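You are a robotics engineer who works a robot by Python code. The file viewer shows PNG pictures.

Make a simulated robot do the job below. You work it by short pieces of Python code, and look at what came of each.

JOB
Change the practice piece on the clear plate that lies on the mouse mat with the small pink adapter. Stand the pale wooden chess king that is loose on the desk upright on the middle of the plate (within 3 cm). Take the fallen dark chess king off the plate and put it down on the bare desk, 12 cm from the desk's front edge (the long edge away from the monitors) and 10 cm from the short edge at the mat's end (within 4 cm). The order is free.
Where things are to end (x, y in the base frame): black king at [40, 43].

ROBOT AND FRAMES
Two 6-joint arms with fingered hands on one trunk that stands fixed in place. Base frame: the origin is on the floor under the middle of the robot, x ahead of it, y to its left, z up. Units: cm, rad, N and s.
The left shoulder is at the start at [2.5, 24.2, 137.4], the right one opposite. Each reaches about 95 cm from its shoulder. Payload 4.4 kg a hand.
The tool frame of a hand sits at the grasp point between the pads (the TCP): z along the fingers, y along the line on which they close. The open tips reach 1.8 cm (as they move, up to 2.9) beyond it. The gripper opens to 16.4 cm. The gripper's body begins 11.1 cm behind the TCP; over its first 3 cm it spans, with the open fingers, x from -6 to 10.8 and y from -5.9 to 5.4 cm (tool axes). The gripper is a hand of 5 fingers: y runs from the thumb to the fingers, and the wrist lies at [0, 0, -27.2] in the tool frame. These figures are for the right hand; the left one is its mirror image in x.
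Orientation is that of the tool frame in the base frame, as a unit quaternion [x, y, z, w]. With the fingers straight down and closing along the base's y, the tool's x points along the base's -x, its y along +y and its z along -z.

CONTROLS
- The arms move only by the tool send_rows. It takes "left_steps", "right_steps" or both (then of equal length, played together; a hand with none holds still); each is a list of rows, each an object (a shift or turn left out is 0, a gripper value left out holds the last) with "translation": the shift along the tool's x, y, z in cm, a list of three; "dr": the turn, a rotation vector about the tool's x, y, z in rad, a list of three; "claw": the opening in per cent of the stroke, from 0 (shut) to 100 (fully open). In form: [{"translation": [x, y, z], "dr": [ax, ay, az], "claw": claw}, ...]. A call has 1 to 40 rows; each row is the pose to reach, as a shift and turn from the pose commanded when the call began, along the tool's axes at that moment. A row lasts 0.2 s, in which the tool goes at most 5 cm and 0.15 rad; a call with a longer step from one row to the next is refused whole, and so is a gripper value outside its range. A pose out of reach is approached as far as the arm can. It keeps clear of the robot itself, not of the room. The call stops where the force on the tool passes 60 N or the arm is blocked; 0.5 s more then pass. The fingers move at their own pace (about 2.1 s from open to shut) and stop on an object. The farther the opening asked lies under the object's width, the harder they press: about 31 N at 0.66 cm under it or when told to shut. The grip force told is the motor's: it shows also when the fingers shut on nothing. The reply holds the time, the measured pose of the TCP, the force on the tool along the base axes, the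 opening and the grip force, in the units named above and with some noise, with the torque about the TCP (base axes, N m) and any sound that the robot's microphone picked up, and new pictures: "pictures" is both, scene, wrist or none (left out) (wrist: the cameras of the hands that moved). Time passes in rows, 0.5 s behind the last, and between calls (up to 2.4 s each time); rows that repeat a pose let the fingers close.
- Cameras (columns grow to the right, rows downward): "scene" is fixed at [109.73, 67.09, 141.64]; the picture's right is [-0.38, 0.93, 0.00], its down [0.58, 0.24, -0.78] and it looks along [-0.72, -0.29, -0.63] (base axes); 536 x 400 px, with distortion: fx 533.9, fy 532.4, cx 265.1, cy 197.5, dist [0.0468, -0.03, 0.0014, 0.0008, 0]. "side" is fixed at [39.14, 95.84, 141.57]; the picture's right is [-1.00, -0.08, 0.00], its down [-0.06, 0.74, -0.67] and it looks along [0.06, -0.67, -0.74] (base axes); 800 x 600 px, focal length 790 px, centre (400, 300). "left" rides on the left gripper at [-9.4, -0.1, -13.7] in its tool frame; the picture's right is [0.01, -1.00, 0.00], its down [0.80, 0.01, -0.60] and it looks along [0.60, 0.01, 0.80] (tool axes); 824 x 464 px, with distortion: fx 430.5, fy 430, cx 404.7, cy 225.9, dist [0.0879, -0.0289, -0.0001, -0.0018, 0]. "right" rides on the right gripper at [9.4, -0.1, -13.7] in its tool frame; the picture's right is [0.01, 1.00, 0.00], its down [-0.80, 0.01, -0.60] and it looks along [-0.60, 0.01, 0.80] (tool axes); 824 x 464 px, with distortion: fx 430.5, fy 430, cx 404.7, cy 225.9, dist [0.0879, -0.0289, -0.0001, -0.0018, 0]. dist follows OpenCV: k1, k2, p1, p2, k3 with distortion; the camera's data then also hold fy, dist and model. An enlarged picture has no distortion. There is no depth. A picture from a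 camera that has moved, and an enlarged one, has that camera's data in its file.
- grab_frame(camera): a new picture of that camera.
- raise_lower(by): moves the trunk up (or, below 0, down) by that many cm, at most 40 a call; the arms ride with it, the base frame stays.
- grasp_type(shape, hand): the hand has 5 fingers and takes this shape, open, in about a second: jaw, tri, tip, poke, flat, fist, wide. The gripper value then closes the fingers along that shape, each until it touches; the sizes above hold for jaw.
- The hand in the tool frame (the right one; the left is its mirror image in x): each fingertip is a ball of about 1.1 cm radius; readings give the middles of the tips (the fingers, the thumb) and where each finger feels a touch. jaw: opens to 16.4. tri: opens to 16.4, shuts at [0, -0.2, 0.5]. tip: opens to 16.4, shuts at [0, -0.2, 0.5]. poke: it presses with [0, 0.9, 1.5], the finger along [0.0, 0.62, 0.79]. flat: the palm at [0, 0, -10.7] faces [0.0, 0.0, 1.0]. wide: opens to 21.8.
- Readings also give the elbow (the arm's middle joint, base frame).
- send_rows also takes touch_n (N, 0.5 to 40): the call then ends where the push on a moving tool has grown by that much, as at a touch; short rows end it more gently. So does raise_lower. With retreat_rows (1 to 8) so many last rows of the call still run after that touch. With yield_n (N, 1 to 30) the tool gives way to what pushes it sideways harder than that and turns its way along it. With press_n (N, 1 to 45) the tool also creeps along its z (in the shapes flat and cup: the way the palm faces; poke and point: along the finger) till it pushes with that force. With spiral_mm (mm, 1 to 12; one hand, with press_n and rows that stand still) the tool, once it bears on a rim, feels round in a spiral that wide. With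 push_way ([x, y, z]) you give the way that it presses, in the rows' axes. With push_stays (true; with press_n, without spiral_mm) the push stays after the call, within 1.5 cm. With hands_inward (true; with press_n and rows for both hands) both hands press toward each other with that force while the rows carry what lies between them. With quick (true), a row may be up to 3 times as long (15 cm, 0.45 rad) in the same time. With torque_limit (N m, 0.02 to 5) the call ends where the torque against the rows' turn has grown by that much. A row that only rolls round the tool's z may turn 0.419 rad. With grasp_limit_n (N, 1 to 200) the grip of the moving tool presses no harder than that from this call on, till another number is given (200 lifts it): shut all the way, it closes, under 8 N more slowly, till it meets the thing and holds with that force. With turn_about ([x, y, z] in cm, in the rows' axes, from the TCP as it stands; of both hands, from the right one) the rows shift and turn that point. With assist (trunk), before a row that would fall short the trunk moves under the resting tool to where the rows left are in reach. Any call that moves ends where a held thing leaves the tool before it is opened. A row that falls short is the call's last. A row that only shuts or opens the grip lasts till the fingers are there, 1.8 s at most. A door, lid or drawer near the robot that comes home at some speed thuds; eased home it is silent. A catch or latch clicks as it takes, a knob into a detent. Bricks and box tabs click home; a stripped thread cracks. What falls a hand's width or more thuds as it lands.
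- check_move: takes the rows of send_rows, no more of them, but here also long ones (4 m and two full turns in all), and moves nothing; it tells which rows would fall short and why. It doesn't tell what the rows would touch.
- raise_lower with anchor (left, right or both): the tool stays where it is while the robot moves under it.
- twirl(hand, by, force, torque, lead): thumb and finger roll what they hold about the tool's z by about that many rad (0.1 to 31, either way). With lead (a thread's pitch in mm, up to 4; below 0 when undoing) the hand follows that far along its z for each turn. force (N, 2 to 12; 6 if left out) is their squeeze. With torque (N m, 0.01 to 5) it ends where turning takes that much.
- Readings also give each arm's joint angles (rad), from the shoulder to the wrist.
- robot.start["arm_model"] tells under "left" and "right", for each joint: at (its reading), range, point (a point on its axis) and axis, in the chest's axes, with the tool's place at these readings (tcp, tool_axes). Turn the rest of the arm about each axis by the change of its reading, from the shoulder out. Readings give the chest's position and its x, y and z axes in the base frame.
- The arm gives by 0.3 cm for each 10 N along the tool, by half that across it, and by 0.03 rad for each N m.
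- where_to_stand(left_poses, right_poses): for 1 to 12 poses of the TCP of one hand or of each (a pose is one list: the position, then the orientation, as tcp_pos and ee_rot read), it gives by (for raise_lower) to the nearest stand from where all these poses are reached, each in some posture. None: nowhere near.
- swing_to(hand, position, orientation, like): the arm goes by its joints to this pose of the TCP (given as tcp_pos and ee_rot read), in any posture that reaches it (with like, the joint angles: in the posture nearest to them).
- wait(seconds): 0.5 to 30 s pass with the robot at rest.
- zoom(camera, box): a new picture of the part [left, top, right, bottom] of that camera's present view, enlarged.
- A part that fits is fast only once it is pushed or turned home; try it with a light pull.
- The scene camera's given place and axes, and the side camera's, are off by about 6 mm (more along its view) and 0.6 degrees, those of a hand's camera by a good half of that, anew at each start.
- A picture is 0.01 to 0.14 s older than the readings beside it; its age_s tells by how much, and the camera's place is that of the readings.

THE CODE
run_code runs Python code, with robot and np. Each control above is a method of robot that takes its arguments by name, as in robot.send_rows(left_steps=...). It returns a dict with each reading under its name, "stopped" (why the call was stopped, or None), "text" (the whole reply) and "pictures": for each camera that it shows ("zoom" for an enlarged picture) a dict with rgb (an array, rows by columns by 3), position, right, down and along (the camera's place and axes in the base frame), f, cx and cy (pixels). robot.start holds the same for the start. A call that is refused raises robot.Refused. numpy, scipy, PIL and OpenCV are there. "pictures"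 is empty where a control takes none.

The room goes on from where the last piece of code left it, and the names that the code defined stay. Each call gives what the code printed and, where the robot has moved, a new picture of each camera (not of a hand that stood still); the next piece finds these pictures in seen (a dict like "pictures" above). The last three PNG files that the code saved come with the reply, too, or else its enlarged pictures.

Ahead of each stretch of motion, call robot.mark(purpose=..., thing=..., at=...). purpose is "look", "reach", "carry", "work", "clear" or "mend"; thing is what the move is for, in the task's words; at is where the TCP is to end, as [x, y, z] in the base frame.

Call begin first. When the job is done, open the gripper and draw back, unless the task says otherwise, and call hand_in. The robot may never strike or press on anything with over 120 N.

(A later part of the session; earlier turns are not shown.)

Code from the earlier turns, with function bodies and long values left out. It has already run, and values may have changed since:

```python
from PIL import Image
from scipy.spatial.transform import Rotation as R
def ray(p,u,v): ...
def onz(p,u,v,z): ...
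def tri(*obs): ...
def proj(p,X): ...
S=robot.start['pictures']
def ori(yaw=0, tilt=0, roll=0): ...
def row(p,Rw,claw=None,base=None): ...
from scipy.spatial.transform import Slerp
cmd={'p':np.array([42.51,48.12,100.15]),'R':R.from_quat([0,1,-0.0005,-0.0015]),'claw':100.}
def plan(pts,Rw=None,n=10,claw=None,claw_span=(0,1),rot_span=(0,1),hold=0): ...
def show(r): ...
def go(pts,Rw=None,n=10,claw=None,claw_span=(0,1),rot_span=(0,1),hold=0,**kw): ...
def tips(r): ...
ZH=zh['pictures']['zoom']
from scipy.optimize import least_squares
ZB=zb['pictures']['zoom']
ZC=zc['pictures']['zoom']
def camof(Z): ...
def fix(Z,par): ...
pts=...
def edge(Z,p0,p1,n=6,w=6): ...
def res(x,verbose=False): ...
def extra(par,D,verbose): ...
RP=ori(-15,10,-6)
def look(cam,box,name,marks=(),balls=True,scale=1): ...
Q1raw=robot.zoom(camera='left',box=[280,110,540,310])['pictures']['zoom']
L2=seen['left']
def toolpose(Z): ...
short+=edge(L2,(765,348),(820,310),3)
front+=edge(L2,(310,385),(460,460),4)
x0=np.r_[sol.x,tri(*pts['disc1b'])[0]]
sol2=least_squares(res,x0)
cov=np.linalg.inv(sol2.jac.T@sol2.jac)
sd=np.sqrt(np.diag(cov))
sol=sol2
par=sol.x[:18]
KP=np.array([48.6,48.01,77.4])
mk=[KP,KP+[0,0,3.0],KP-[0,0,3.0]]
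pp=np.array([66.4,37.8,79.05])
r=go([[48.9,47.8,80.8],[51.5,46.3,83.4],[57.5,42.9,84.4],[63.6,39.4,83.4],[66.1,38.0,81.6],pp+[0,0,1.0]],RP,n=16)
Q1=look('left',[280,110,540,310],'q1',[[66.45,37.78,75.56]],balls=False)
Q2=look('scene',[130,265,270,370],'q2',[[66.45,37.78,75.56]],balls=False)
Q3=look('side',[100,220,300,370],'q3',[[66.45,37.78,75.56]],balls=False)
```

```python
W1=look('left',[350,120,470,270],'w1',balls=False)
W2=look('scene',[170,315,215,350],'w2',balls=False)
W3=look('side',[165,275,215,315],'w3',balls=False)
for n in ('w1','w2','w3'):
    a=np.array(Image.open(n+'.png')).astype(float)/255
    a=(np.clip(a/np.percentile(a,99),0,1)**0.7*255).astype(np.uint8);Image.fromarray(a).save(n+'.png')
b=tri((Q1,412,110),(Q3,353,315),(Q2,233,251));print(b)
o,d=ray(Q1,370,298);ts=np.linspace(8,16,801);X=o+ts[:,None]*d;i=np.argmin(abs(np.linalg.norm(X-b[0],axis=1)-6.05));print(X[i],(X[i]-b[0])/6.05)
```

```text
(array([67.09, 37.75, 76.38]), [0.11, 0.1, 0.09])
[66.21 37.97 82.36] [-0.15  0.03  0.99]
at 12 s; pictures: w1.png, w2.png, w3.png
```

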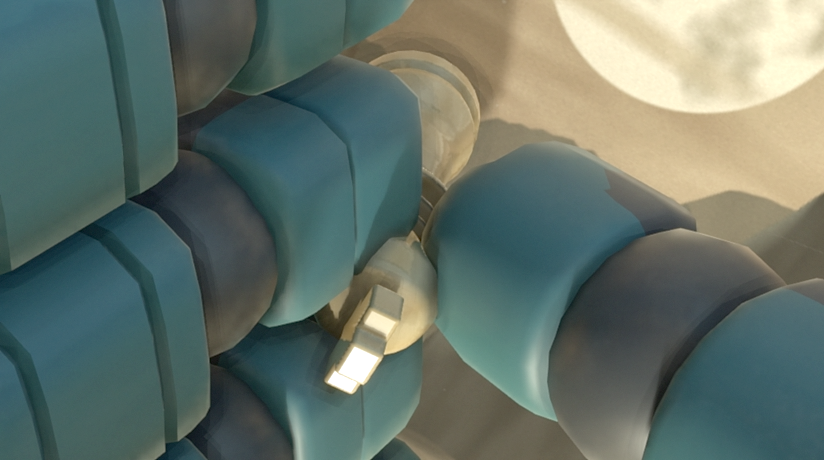

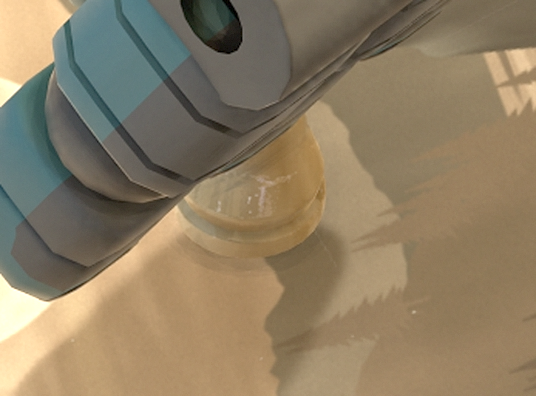

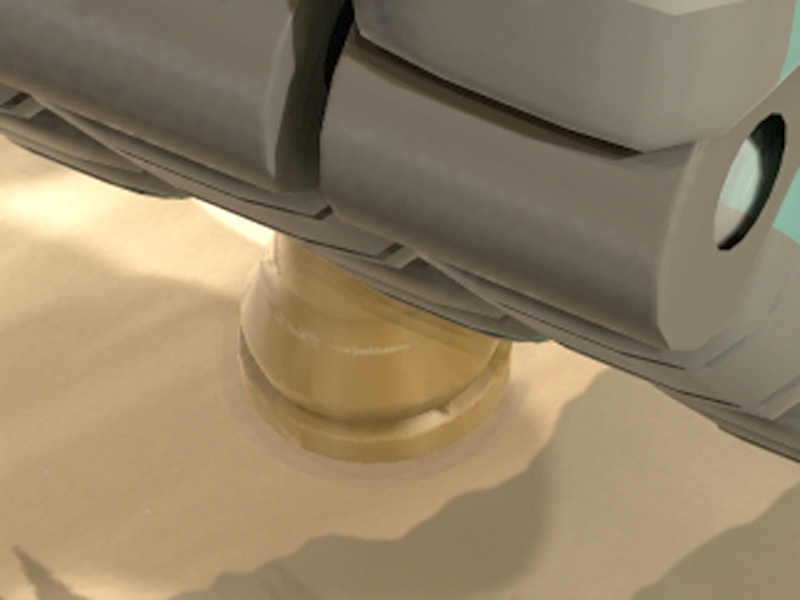

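```python
base=np.array([67.09,37.75,76.28])
dR=R.from_rotvec(np.array([0.03,0.15,0])*0.72)
R2=dR*cmd['R'];tb=np.array([66.3,37.78,75.56])
p2=tb+dR.apply(cmd['p']-base);print(p2)
rows=[];sl=Slerp([0,1],R.concatenate([cmd['R'],R2]))
for t in (0.15,0.45,0.8,1.0):
    Rt=sl(t);b=base+(tb+[0,0,0.35]-base)*t
    rows.append(row(b+(Rt*cmd['R'].inv()).apply(cmd['p']-base),Rt))
for dz in np.arange(0.25,-0.46,-0.1): rows.append(row(p2+[0,0,dz],R2))
c=robot.check_move(left_steps=rows);print(c['text'])
if 'every row is in reach' in c['text']:
    robot.mark(purpose='carry',thing='pale wooden chess king',at=[float(x) for x in p2])
    r=robot.send_rows(left_steps=rows,touch_n=2.0);show(r);print(r['stopped'])
    cmd['p']=np.array(r['left_tcp_pos']);cmd['R']=R2
    Q1=look('left',[280,110,540,310],'q1',[tb],balls=False)
    W2=look('scene',[170,315,215,350],'w2',[tb],balls=False)
    W3=look('side',[165,275,215,315],'w3',[tb],balls=False)
```

```text
[66.02 37.75 79.38]
every row is in reach
left fingertips at the last pose, as now bent (base frame): [[70.3, 37.4, 78.9], [67.5, 38.2, 78.7], [64.8, 38.9, 78.5], [62.0, 39.6, 78.3], [65.6, 36.2, 78.7]]
t: 14.6
left_tcp_pos: [66.22, 37.64, 79.49]
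left_ee_rot: [0.128, 0.99, 0.042, 0.036]
left_force: [0.3, -0.1, 1.3]
left_ft_torque: [0.01, 0.04, -0.02]
left_grip_width: 0.04
left_gripper_force: 5.3
left_shape: tip
left_fingertips: [[-4.33, 0.89, 0.6], [-1.43, 0.91, 0.58], [1.47, 0.91, 0.61], [4.27, 0.9, 0.61], [0.0, -1.38, 0.27]]
left_touch: [-, [-0.71, 0.82, 0.39], [0.72, 0.78, 0.56], -, [0.02, -0.2, 0.33]]
left_joint angles: [0.874, 0.328, 0.0, 0.403, 0.262, -1.199, 1.22]
left_elbow: [32.58, 30.97, 118.71]
left joints allow a turn about the tool's z of: [4.189, -1.745]
stopped in row 12 (left hand): the force on the tool changed by as much as was asked; the commanded pose now lies on the row's line, as far along as the tool got
stopped in row 12 (left hand): the force on the tool changed by as much as was asked; the commanded pose now lies on the row's line, as far along as the tool got
at 15 s; pictures: scene, left, side, q1.png, w2.png, w3.png
```

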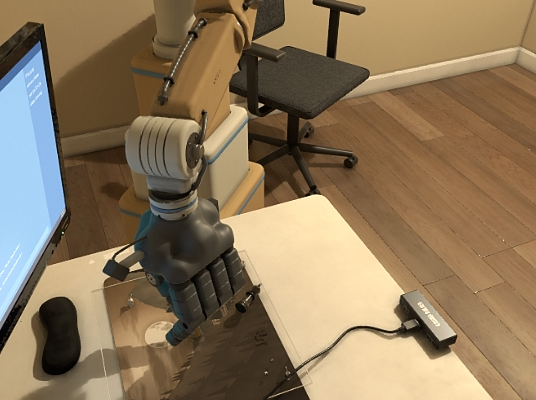

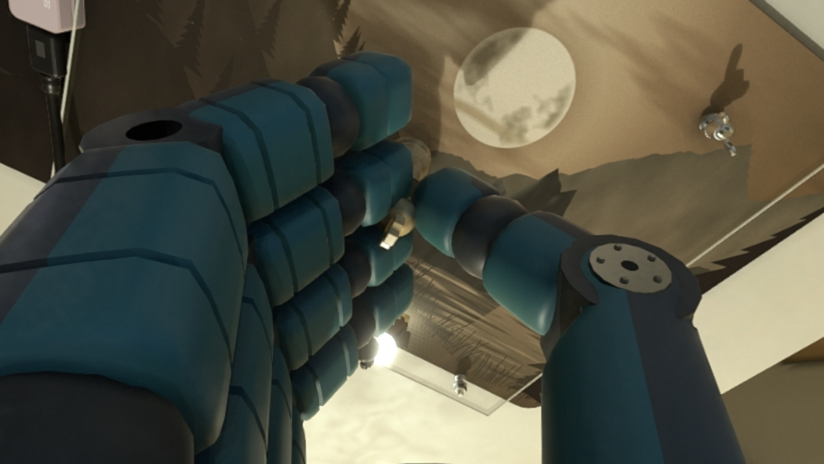

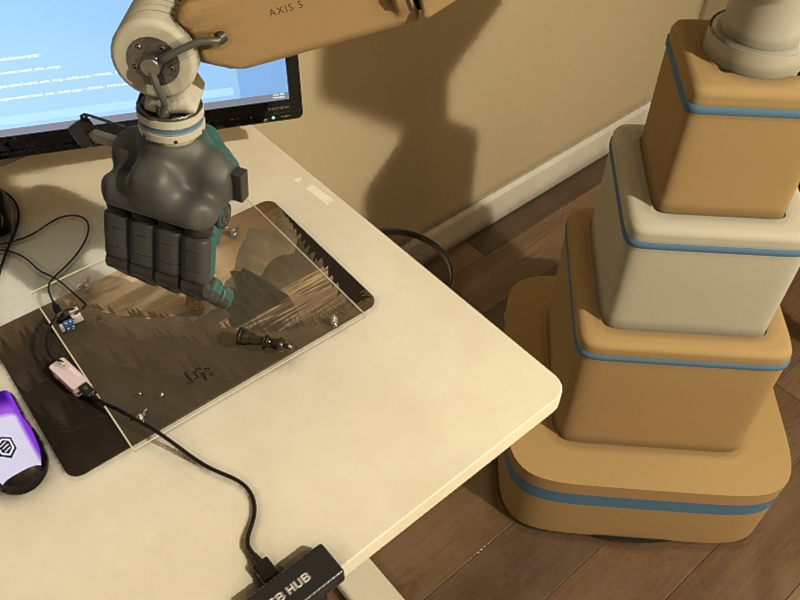

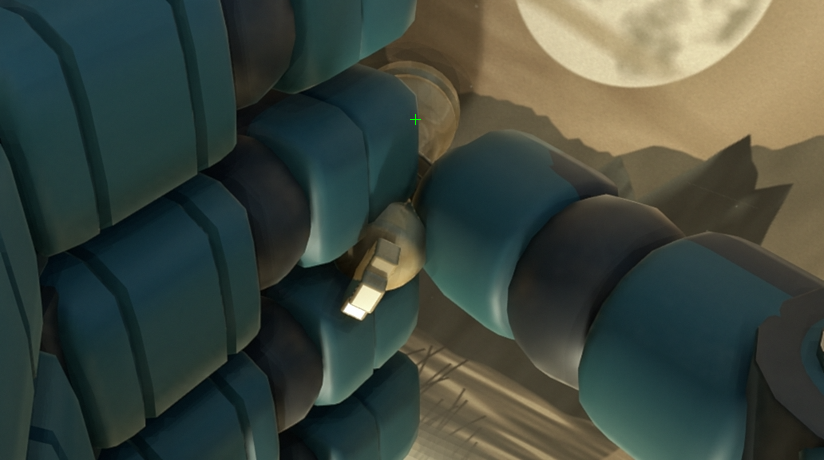

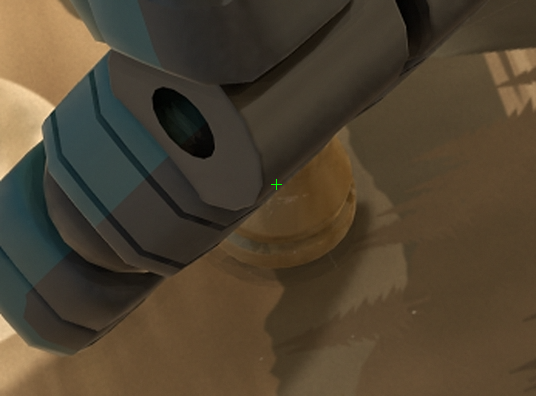

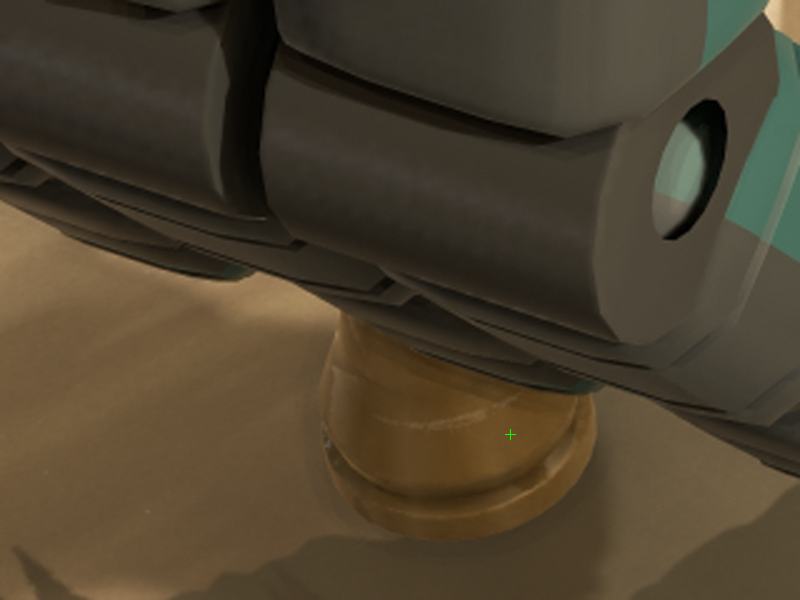

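```python
def circle_fit(views,x0,rad=1.01):
    # fit the foot's rim (circle about axis) to silhouette points
    th=np.linspace(0,2*np.pi,720)
    def f(x):
        c=x[:3];a=np.array([x[3],x[4],1.]);a/=np.linalg.norm(a);u=np.cross(a,[1,0,0]);u/=np.linalg.norm(u);v=np.cross(a,u);out=[]
        for Z,P,hh in views:
            C=c+hh*a+rad*(np.cos(th)[:,None]*u+np.sin(th)[:,None]*v)
            for p in P:
                o,d=ray(Z,*p);out.append(np.linalg.norm(np.cross(C-o,d),axis=1).min())
        o,d=ray(Q1,368,298);out+=list(np.cross(c+6.05*a-o,d))
        return out
    return least_squares(f,x0,diff_step=None,x_scale=0.1)
s=circle_fit([(W3,[(328,470),(380,525),(450,540),(520,526),(575,487),(597,435)],0),(W2,[(225,250),(275,268),(320,256),(350,225),(356,195)],0),(Q1,[(385,66),(410,61),(440,72),(457,95),(459,115)],0.2)],[66.6,37.7,75.6,0,0])
print(s.x,np.array(s.fun));print(toolpose(Q1)[0],toolpose(seen['left'])[0])
```

```text
[66.63 37.9  75.58 -0.05  0.02] [ 0.    0.04  0.03  0.02  0.02  0.03  0.06  0.03  0.06  0.07  0.08  0.02
  0.03  0.05  0.05  0.03  0.01  0.01 -0.  ]
[66.02 37.89 79.09] [66.11 37.75 79.4 ]
at 15 s; pictures: none, as the robot has not moved
```

```python
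Q1=look('left',[280,110,540,310],'q1',[tb],balls=False)
W2=look('scene',[170,315,215,350],'w2',[tb],balls=False)
W3=look('side',[165,275,215,315],'w3',[tb],balls=False)
print(toolpose(robot.grab_frame(camera='left')['pictures']['left'])[0])
print(robot.check_move(left_steps=[{}])['text'])
```

```text
[66.11 37.75 79.4 ]
every row is in reach
left fingertips at the last pose, as now bent (base frame): [[70.3, 37.4, 79.3], [67.6, 38.2, 79.1], [64.9, 38.9, 79.0], [62.1, 39.6, 78.8], [65.6, 36.3, 79.1]]
at 15 s; pictures: scene, side, q1.png, w2.png, w3.png
```

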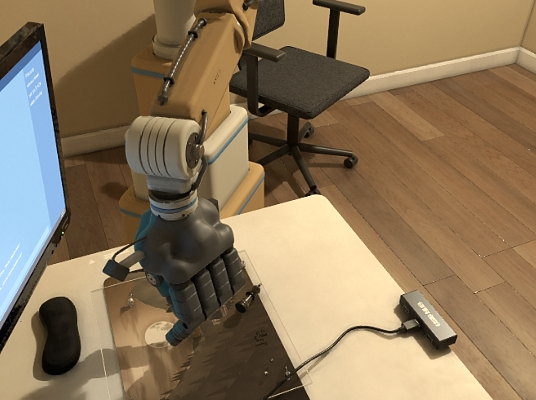

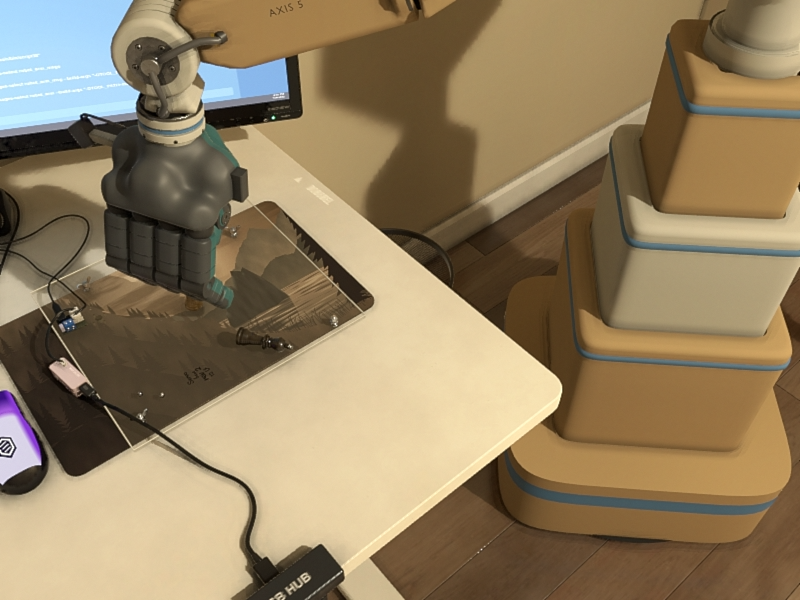

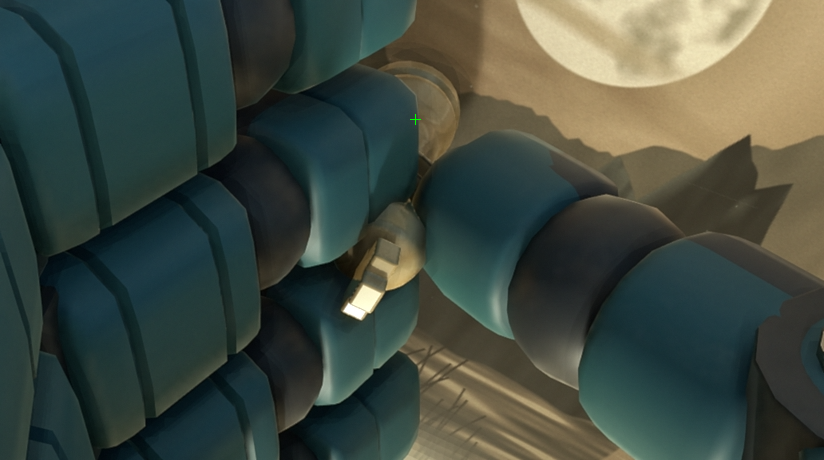

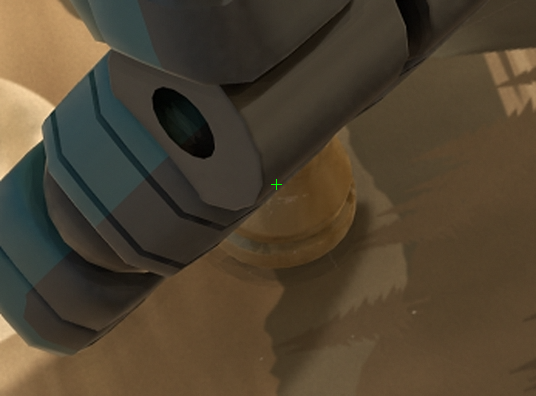

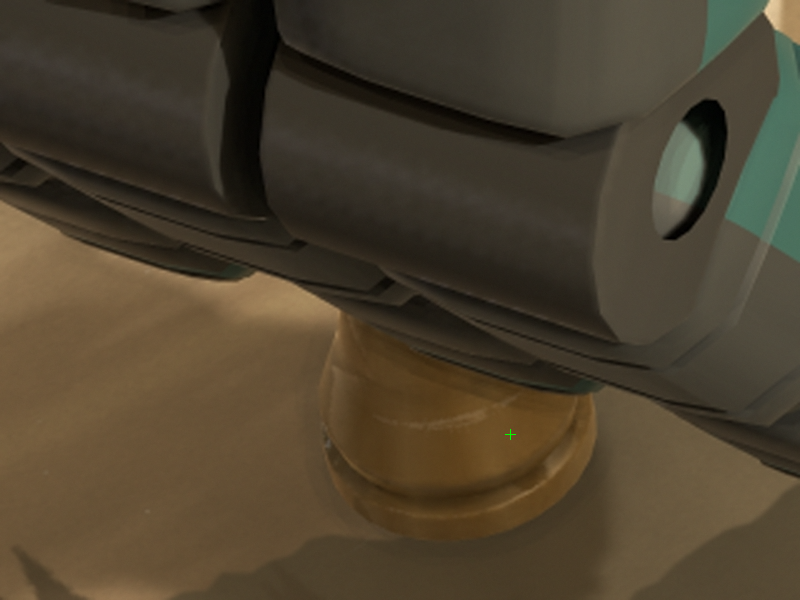

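```python
F=lambda Z:fix(Z,par)
db=tri((F(ZC),161,288),(F(ZB),128,260));dt=tri((F(ZB),677,378),(F(ZC),339,78),(F(ZH),393,76));print(db,dt)
ax=(dt[0]-db[0]);print(np.linalg.norm(ax));ax/=np.linalg.norm(ax)
yawd=np.degrees(np.arctan2(-ax[1],-ax[0]));gd=db[0]+2.3*ax;print(yawd,gd)
cmd['p']=np.array([66.08,37.7,79.45]);cmd['R']=R2
RD=ori(yawd,0,-3)
robot.mark(purpose='clear',thing='pale wooden chess king',at=[65.0,38.4,82.8])
r=robot.send_rows(left_steps=[{'claw':6},{'claw':24}]);cmd['claw']=24;show(r)
pre=np.array([gd[0],gd[1],81.0])
robot.mark(purpose='reach',thing='fallen dark chess king',at=[float(gd[0]),float(gd[1]),77.3])
r=go([[65.7,37.9,81.6],[64.0,39.0,83.3],[60.0,41.8,83.0],pre],RD,n=11,rot_span=(0.2,1))
```

```text
(array([60.35, 42.86, 76.63]), [0.02, 0.02]) (array([54.33, 43.68, 76.28]), [0.04, 0.04, 0.07])
6.088281919116371
-7.758702969529224 [58.07 43.17 76.5 ]
t: 16.8
left_tcp_pos: [66.21, 37.62, 79.46]
left_ee_rot: [0.129, 0.99, 0.042, 0.036]
left_force: [-0.2, 0.6, -0.3]
left_mean force: [0.12, 0.05, 0.41]
left_ft_torque: [0.01, 0.0, 0.0]
left_grip_width: 3.9
left_gripper_force: 0.1
left_shape: tip
left_fingertips: [[-4.29, 3.11, 0.77], [-1.42, 3.17, 0.66], [1.43, 3.1, 0.64], [4.32, 3.07, 0.73], [-0.01, -3.37, 0.3]]
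left_joint angles: [0.874, 0.328, 0.0, 0.403, 0.262, -1.197, 1.22]
left_elbow: [32.58, 30.97, 118.71]
left joints allow a turn about the tool's z of: [4.189, -1.745]
t: 19.4
left_tcp_pos: [58.08, 43.16, 81.05]
left_ee_rot: [0.068, 0.997, 0.024, 0.002]
left_force: [-0.6, 0.5, 0.5]
left_ft_torque: [0.02, 0.0, -0.02]
left_grip_width: 3.94
left_gripper_force: 0.0
left_shape: tip
left_fingertips: [[-4.29, 3.11, 0.77], [-1.42, 3.17, 0.66], [1.43, 3.1, 0.64], [4.32, 3.07, 0.73], [-0.01, -3.37, 0.3]]
left_joint angles: [0.572, 0.445, 0.0, 0.944, 0.37, -1.525, 1.34]
left_elbow: [24.69, 37.21, 112.66]
left joints allow a turn about the tool's z of: [4.189, -1.571]
at 19 s; pictures: scene, left, side
```

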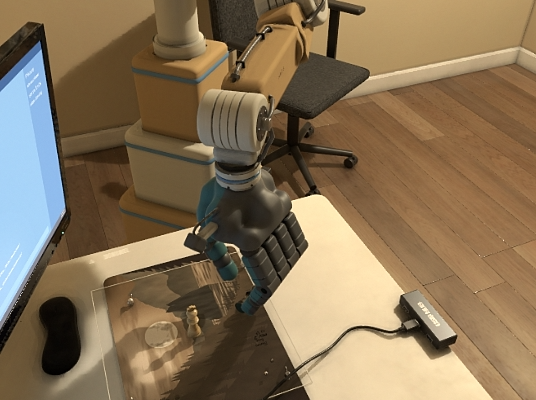

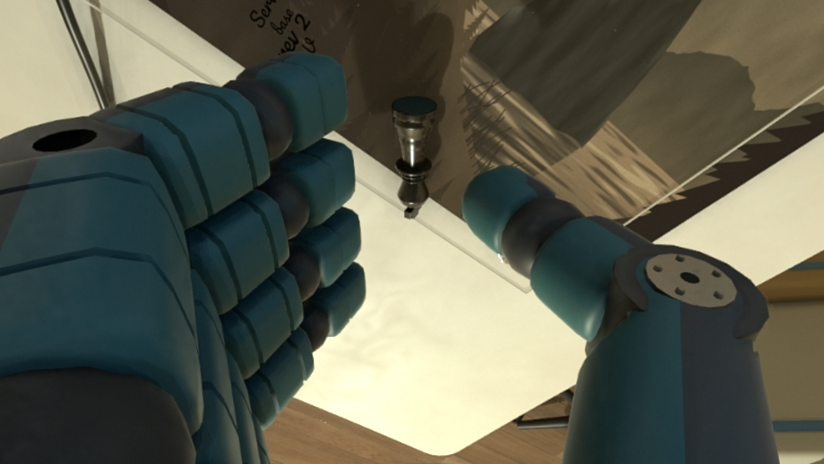

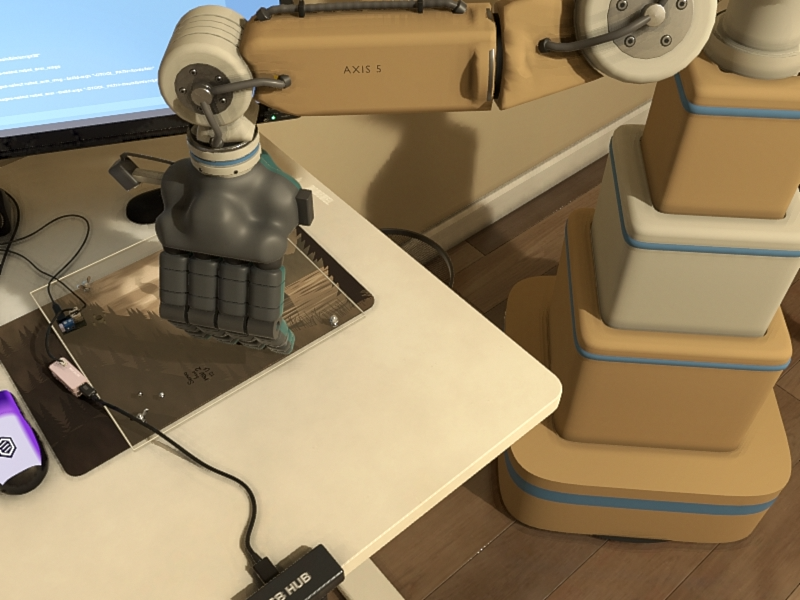

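```python
D1=look('left',[320,80,510,230],'d1',[db[0],gd,dt[0]],balls=False)
D2=look('scene',[160,285,280,350],'d2',[[66.45,37.78,75.56],[66.45,37.78,81.66]],balls=False)
```

```text
at 19 s; pictures: d1.png, d2.png
```

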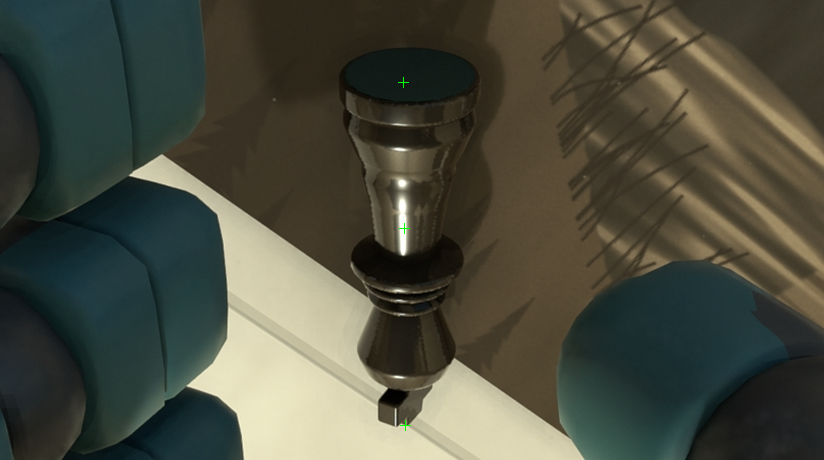

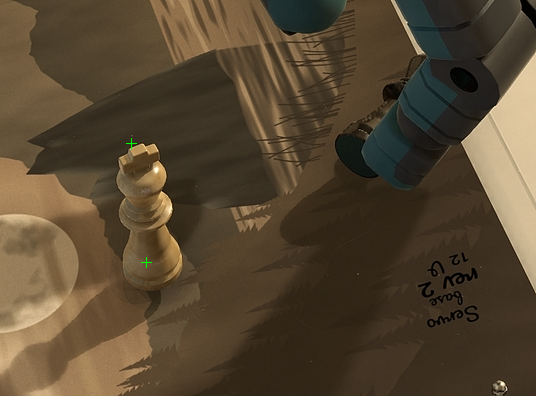

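```python
gx,gy=58.17,43.08
robot.mark(purpose='reach',thing='fallen dark chess king',at=[gx,gy,77.3])
zs=[80.7,80.2,79.7,79.2,78.7,78.3,78.0,77.8,77.65,77.5,77.4,77.3,77.2,77.1,77.0,76.9,76.8]
rows=[row([58.07+(gx-58.07)*min(1,i/4),43.17+(gy-43.17)*min(1,i/4),z],RD,24-5*min(1,(i+1)/4)) for i,z in enumerate(zs)]
r=robot.send_rows(left_steps=rows,touch_n=2.0);show(r);cmd['claw']=19
cmd['p']=np.array([gx,gy,r['left_tcp_pos'][2]])
print(tips(r));print(robot.check_move(left_steps=[{}])['text'])
D1=look('left',[300,90,520,290],'d1',[db[0],gd,dt[0]])
D2=look('scene',[205,265,295,335],'d2',[db[0],gd,dt[0]])
```

```text
t: 22.7
left_tcp_pos: [58.1, 43.04, 77.24]
left_ee_rot: [0.068, 0.997, 0.024, 0.001]
left_force: [-0.3, 0.3, -0.6]
left_ft_torque: [0.01, 0.0, -0.01]
left_grip_width: 3.15
left_gripper_force: 0.2
left_shape: tip
left_fingertips: [[-4.35, 2.72, 0.58], [-1.41, 2.68, 0.58], [1.35, 2.7, 0.61], [4.32, 2.7, 0.62], [0.0, -3.02, 0.31]]
left_joint angles: [0.602, 0.415, 0.0, 0.784, 0.349, -1.4, 1.309]
left_elbow: [25.74, 35.92, 112.7]
left joints allow a turn about the tool's z of: [4.189, -1.571]
stopped in row 14 (left hand): the force on the tool changed by as much as was asked; the commanded pose now lies on the row's line, as far along as the tool got
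[[62.78 45.17 76.79]
 [59.86 45.53 76.79]
 [57.13 45.92 76.76]
 [54.19 46.33 76.76]
 [57.69 40.07 76.79]]
every row is in reach
left fingertips at the last pose, as now bent (base frame): [[62.6, 45.1, 76.9], [59.8, 45.5, 76.9], [57.0, 45.9, 76.9], [54.1, 46.3, 76.9], [57.6, 40.0, 76.9]]
at 23 s; pictures: scene, left, side, d1.png, d2.png
```

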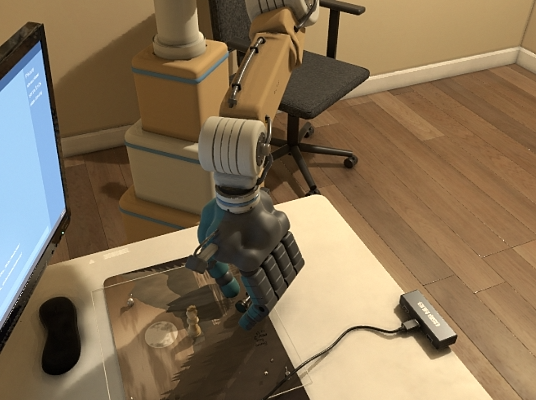

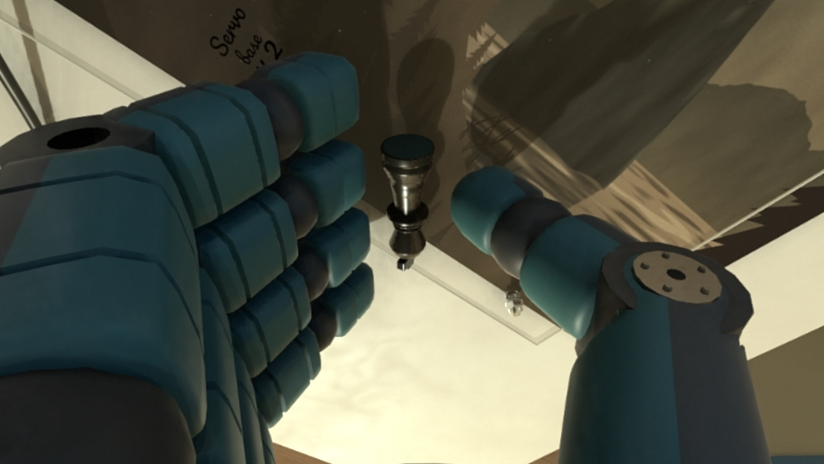

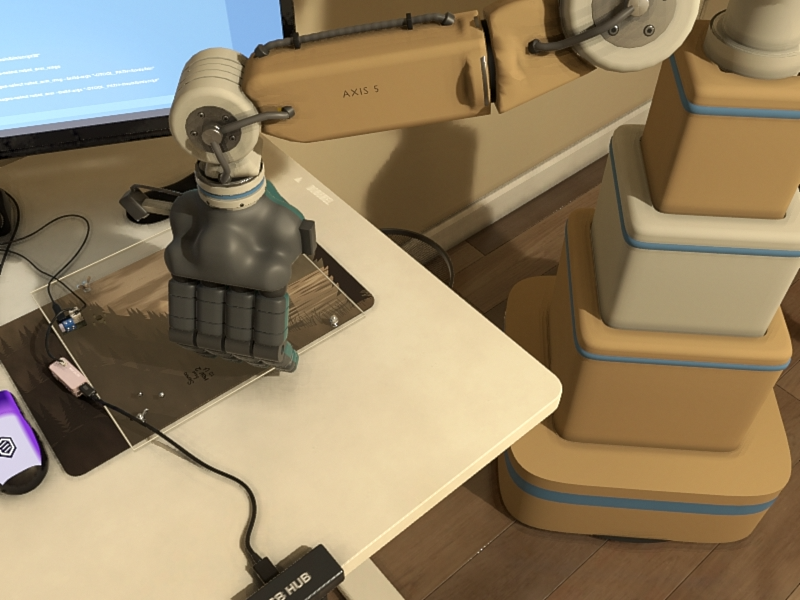

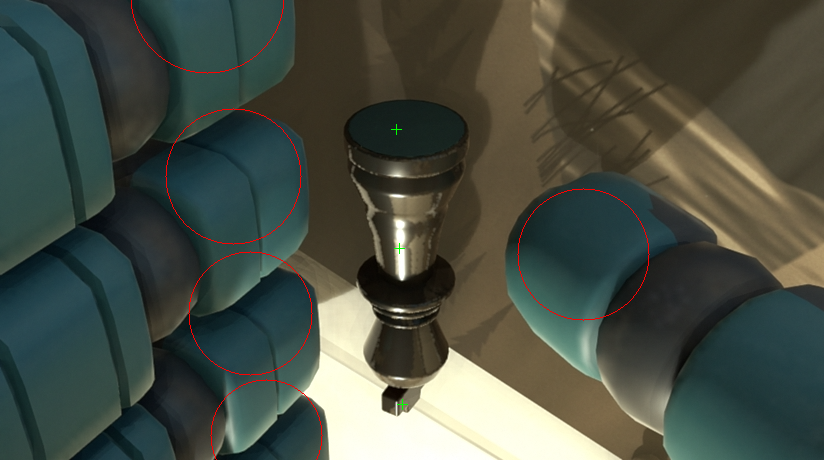

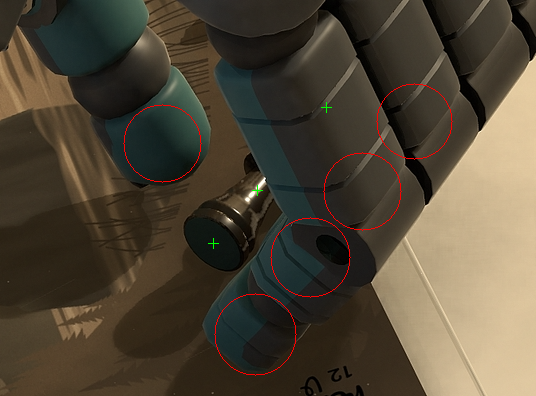

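```python
cmd['p']=np.array([58.0,43.0,77.35])
rw=row([58.08,43.04,77.25],RD,8)
rw2=dict(rw);rw2['claw']=0
r=robot.send_rows(left_steps=[rw,rw2],grasp_limit_n=3);show(r);cmd['p']=np.array([58.08,43.04,77.25]);cmd['claw']=0
D1=look('left',[300,90,520,290],'d1',[db[0],gd,dt[0]],balls=False)
```

```text
t: 24.1
left_tcp_pos: [58.14, 43.19, 77.24]
left_ee_rot: [0.068, 0.997, 0.024, 0.002]
left_force: [0.8, 0.9, 2.6]
left_ft_torque: [-0.03, -0.04, 0.02]
left_grip_width: 0.68
left_gripper_force: 0.0
left_shape: tip
left_fingertips: [[-4.22, 1.25, 0.71], [-1.43, 1.26, 0.66], [1.32, 1.22, 0.71], [4.22, 1.28, 0.75], [0.01, -2.11, 0.46]]
left_touch: [-, [-1.49, 0.38, 0.95], [1.11, 0.39, 1.02], -, [-0.18, -1.52, 1.37]]
left_joint angles: [0.607, 0.417, 0.0, 0.775, 0.351, -1.395, 1.307]
left_elbow: [25.4, 36.1, 112.84]
left joints allow a turn about the tool's z of: [4.189, -1.571]
at 24 s; pictures: scene, left, side, d1.png
```

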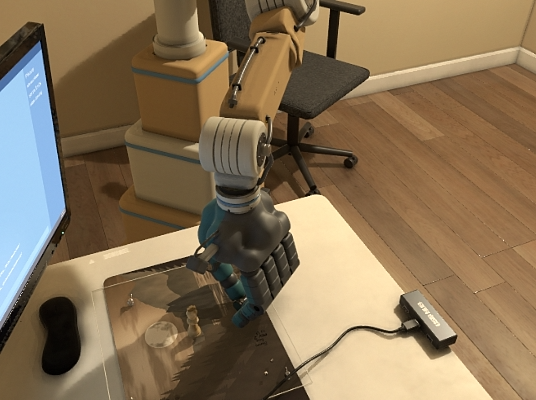

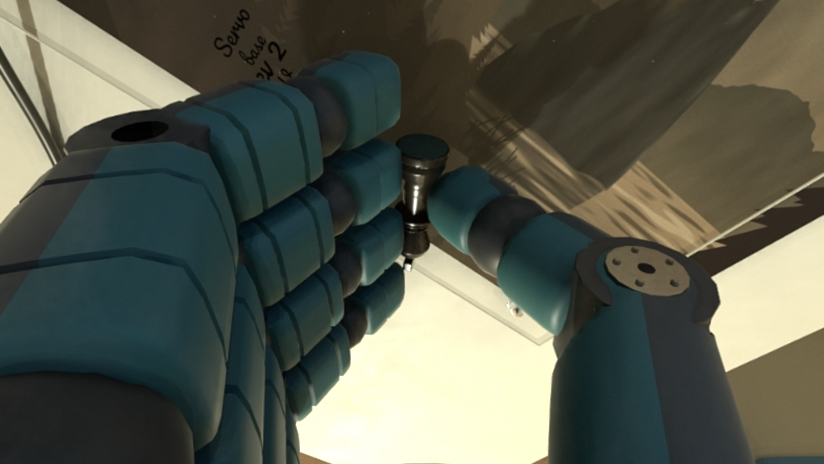

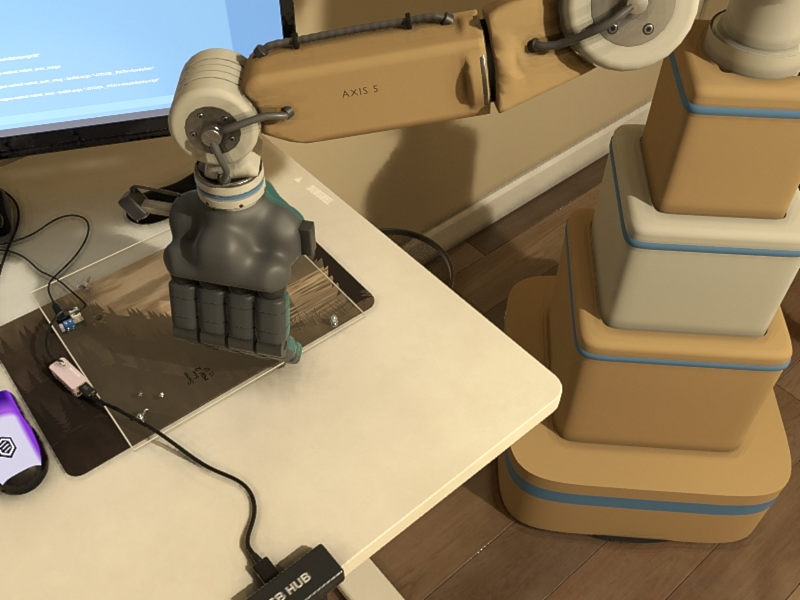

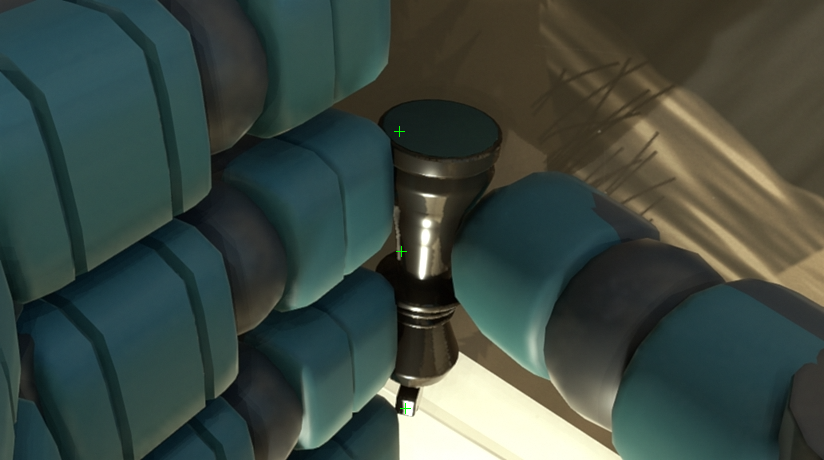

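```python
r=robot.wait(seconds=0.5);show(r)
D1=look('left',[300,90,520,290],'d1',balls=False)
```

```text
t: 24.6
left_tcp_pos: [58.14, 43.15, 77.24]
left_ee_rot: [0.068, 0.997, 0.024, 0.002]
left_force: [-0.6, 0.8, 2.3]
left_mean force: [0.06, 0.62, 2.46]
left_ft_torque: [-0.02, 0.01, 0.0]
left_grip_width: 0.66
left_gripper_force: 3.4
left_shape: tip
left_fingertips: [[-4.29, 1.22, 0.7], [-1.44, 1.2, 0.73], [1.38, 1.17, 0.65], [4.29, 1.23, 0.74], [0.01, -2.11, 0.46]]
left_touch: [-, [-1.41, 0.33, 0.95], [1.08, 0.45, 1.01], -, [-0.27, -1.3, 1.24]]
left_joint angles: [0.607, 0.415, 0.0, 0.777, 0.349, -1.395, 1.307]
left_elbow: [25.72, 35.99, 113.16]
at 25 s; pictures: scene, side, d1.png
```

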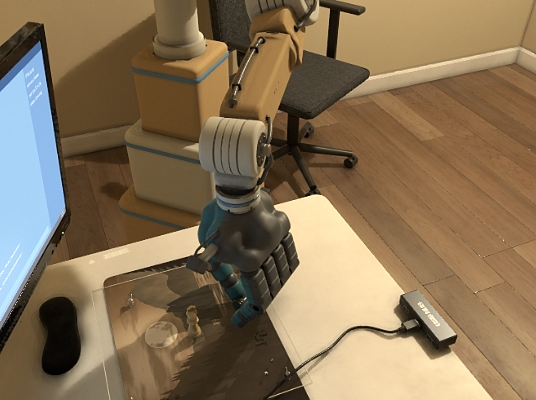

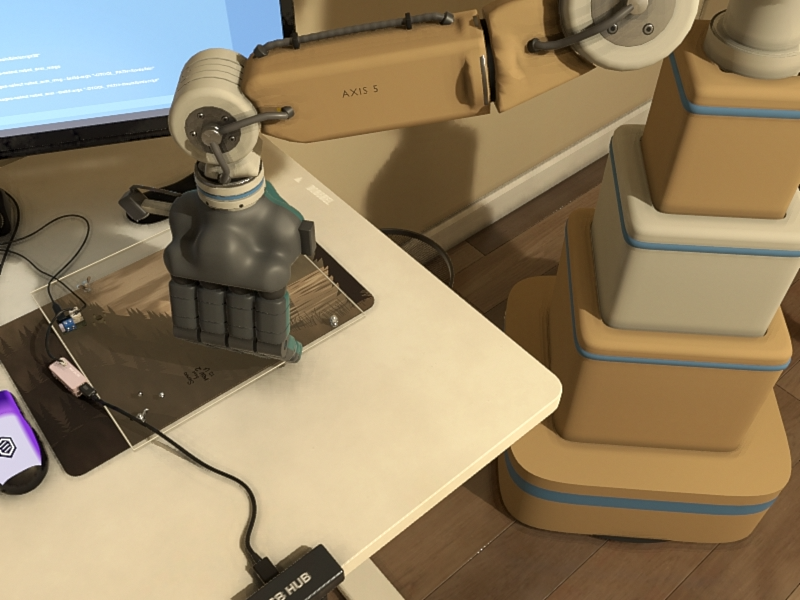

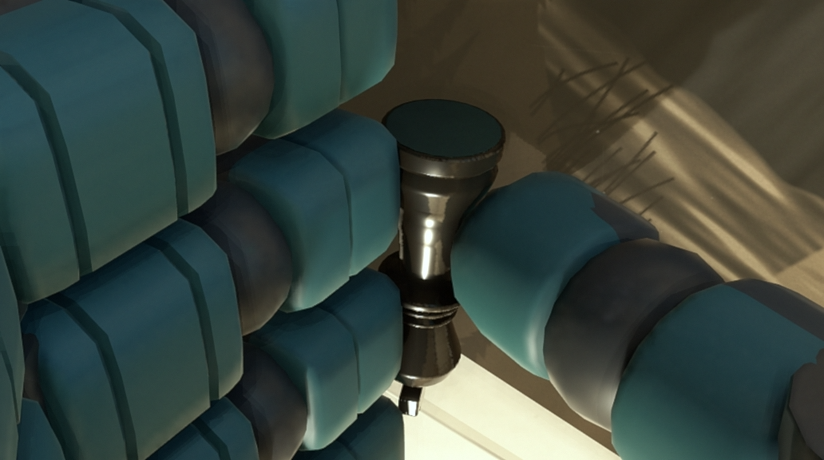

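```python
pe=np.array([40.95,43.55,76.0])
robot.mark(purpose='carry',thing='fallen dark chess king',at=[float(x) for x in pe])
r=go([[57.9,43.06,78.3],[55.5,43.15,79.3],[49.5,43.3,79.4],[43.5,43.48,78.7],[41.3,43.54,77.6],pe+[0,0,0.75]],RD,n=13,grasp_limit_n=2)
held=(not r['stopped']) and r['left_grip_width']>0.1 and 'left_touch' in r
print('held',held)
if held:
    rows=[row(pe+[0,0,dz],RD) for dz in (0.55,0.4,0.27,0.15,0.05,-0.05,-0.15,-0.25,-0.35)]
    r=robot.send_rows(left_steps=rows,touch_n=1.8);show(r)
    cmd['p']=np.array([pe[0],pe[1],r['left_tcp_pos'][2]+0.05])
D1=look('left',[300,90,520,290],'d1',balls=False)
D2=look('scene',[255,195,345,265],'d2',balls=False)
```

```text
STOPPED stopped in row 4 (left hand): the held thing left the tool; the commanded pose is now the measured one
t: 25.7
left_tcp_pos: [57.95, 42.89, 78.18]
left_ee_rot: [0.068, 0.997, 0.024, 0.001]
left_force: [-0.6, -0.1, 1.0]
left_ft_torque: [0.01, -0.02, 0.01]
left_grip_width: 0.0
left_gripper_force: 0.0
left_shape: tip
left_fingertips: [[-4.32, 0.78, 0.61], [-1.43, 0.81, 0.57], [1.39, 0.72, 0.54], [4.36, 0.72, 0.6], [0.01, -1.53, 0.33]]
left_joint angles: [0.583, 0.422, 0.0, 0.848, 0.354, -1.443, 1.323]
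left_elbow: [25.16, 36.09, 112.47]
left joints allow a turn about the tool's z of: [4.189, -1.571]
stopped in row 4 (left hand): the held thing left the tool; the commanded pose is now the measured one
held False
at 26 s; pictures: scene, left, side, d1.png, d2.png
```

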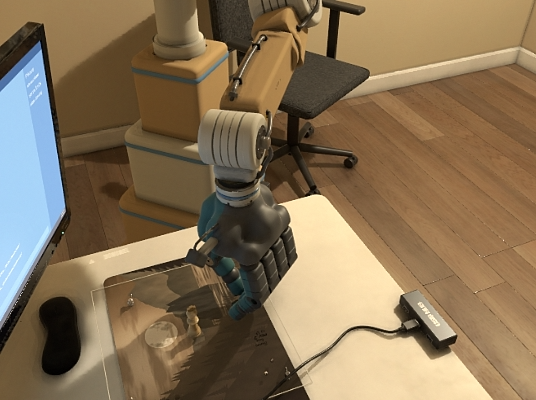

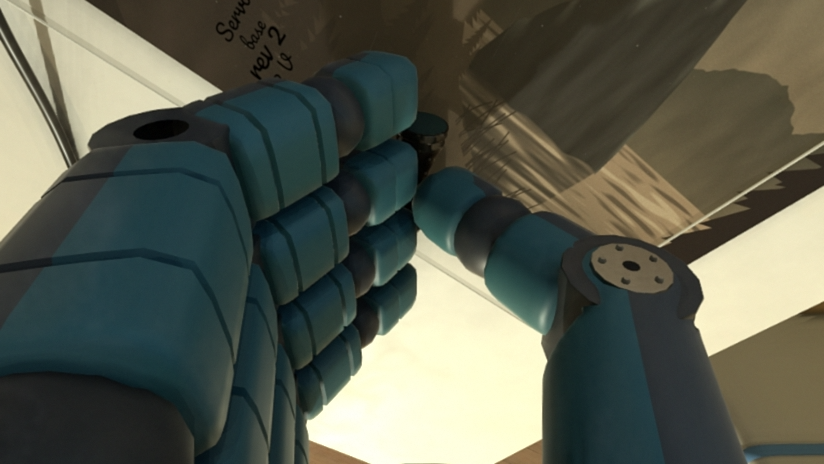

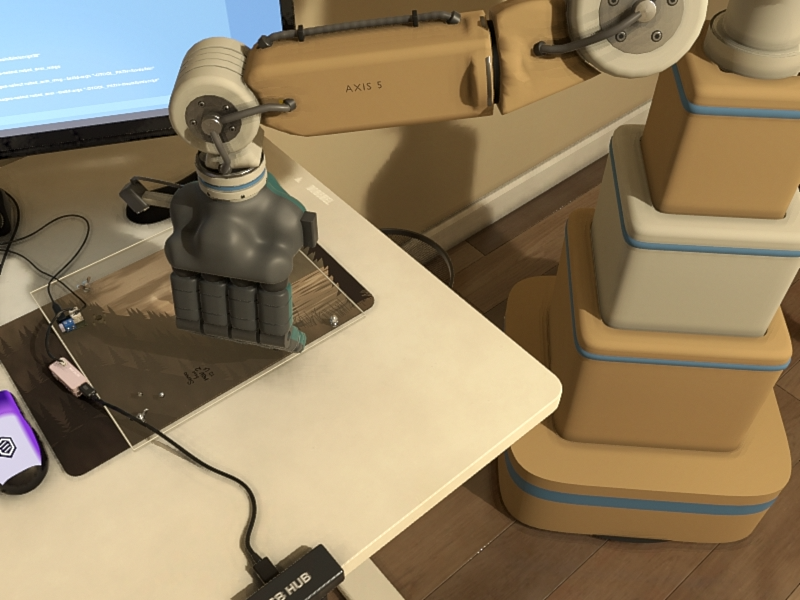

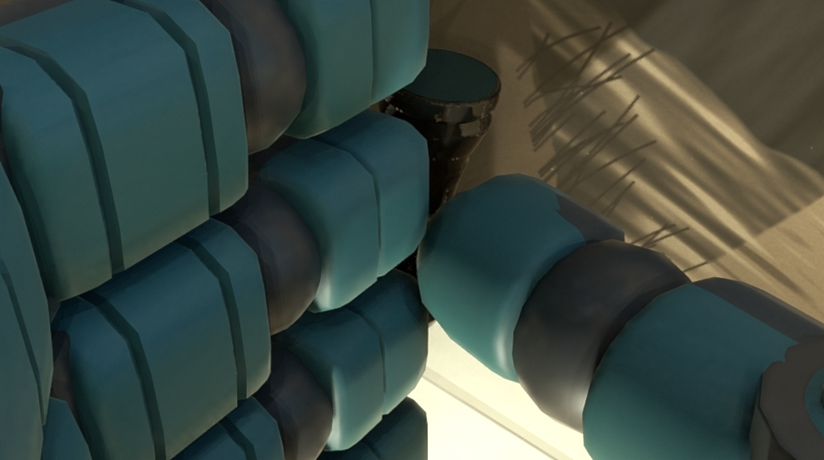

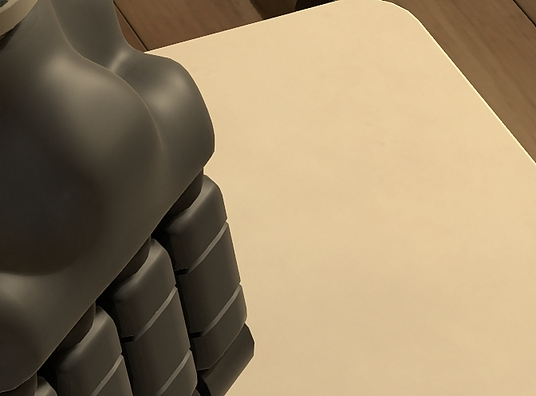

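```python
cmd['p']=np.array(r['left_tcp_pos']);cmd['R']=R.from_quat(r['left_ee_rot']);cmd['claw']=0
RD2=ori(yawd-1.5,0,2)
robot.mark(purpose='mend',thing='fallen dark chess king',at=[58.3,42.6,77.2])
r=go([[58.2,42.6,78.2]],RD2,n=4,claw=19,claw_span=(0,0.6),rot_span=(0.2,1))
D1=look('left',[300,70,520,270],'d1',balls=False)
D2=look('scene',[205,265,295,335],'d2',balls=False)
```

```text
t: 27.4
left_tcp_pos: [58.11, 42.76, 78.46]
left_ee_rot: [0.082, 0.997, -0.014, 0.001]
left_force: [-1.5, 0.8, 0.4]
left_ft_torque: [-0.06, 0.01, -0.01]
left_grip_width: 3.09
left_gripper_force: 0.2
left_shape: tip
left_fingertips: [[-4.23, 2.74, 0.64], [-1.36, 2.74, 0.6], [1.46, 2.66, 0.57], [4.37, 2.66, 0.58], [-0.05, -2.97, 0.28]]
left_joint angles: [0.616, 0.449, 0.0, 0.771, 0.452, -1.428, 1.25]
left_elbow: [26.25, 37.02, 113.54]
left joints allow a turn about the tool's z of: [4.189, -1.745]
at 27 s; pictures: scene, left, side, d1.png, d2.png
```

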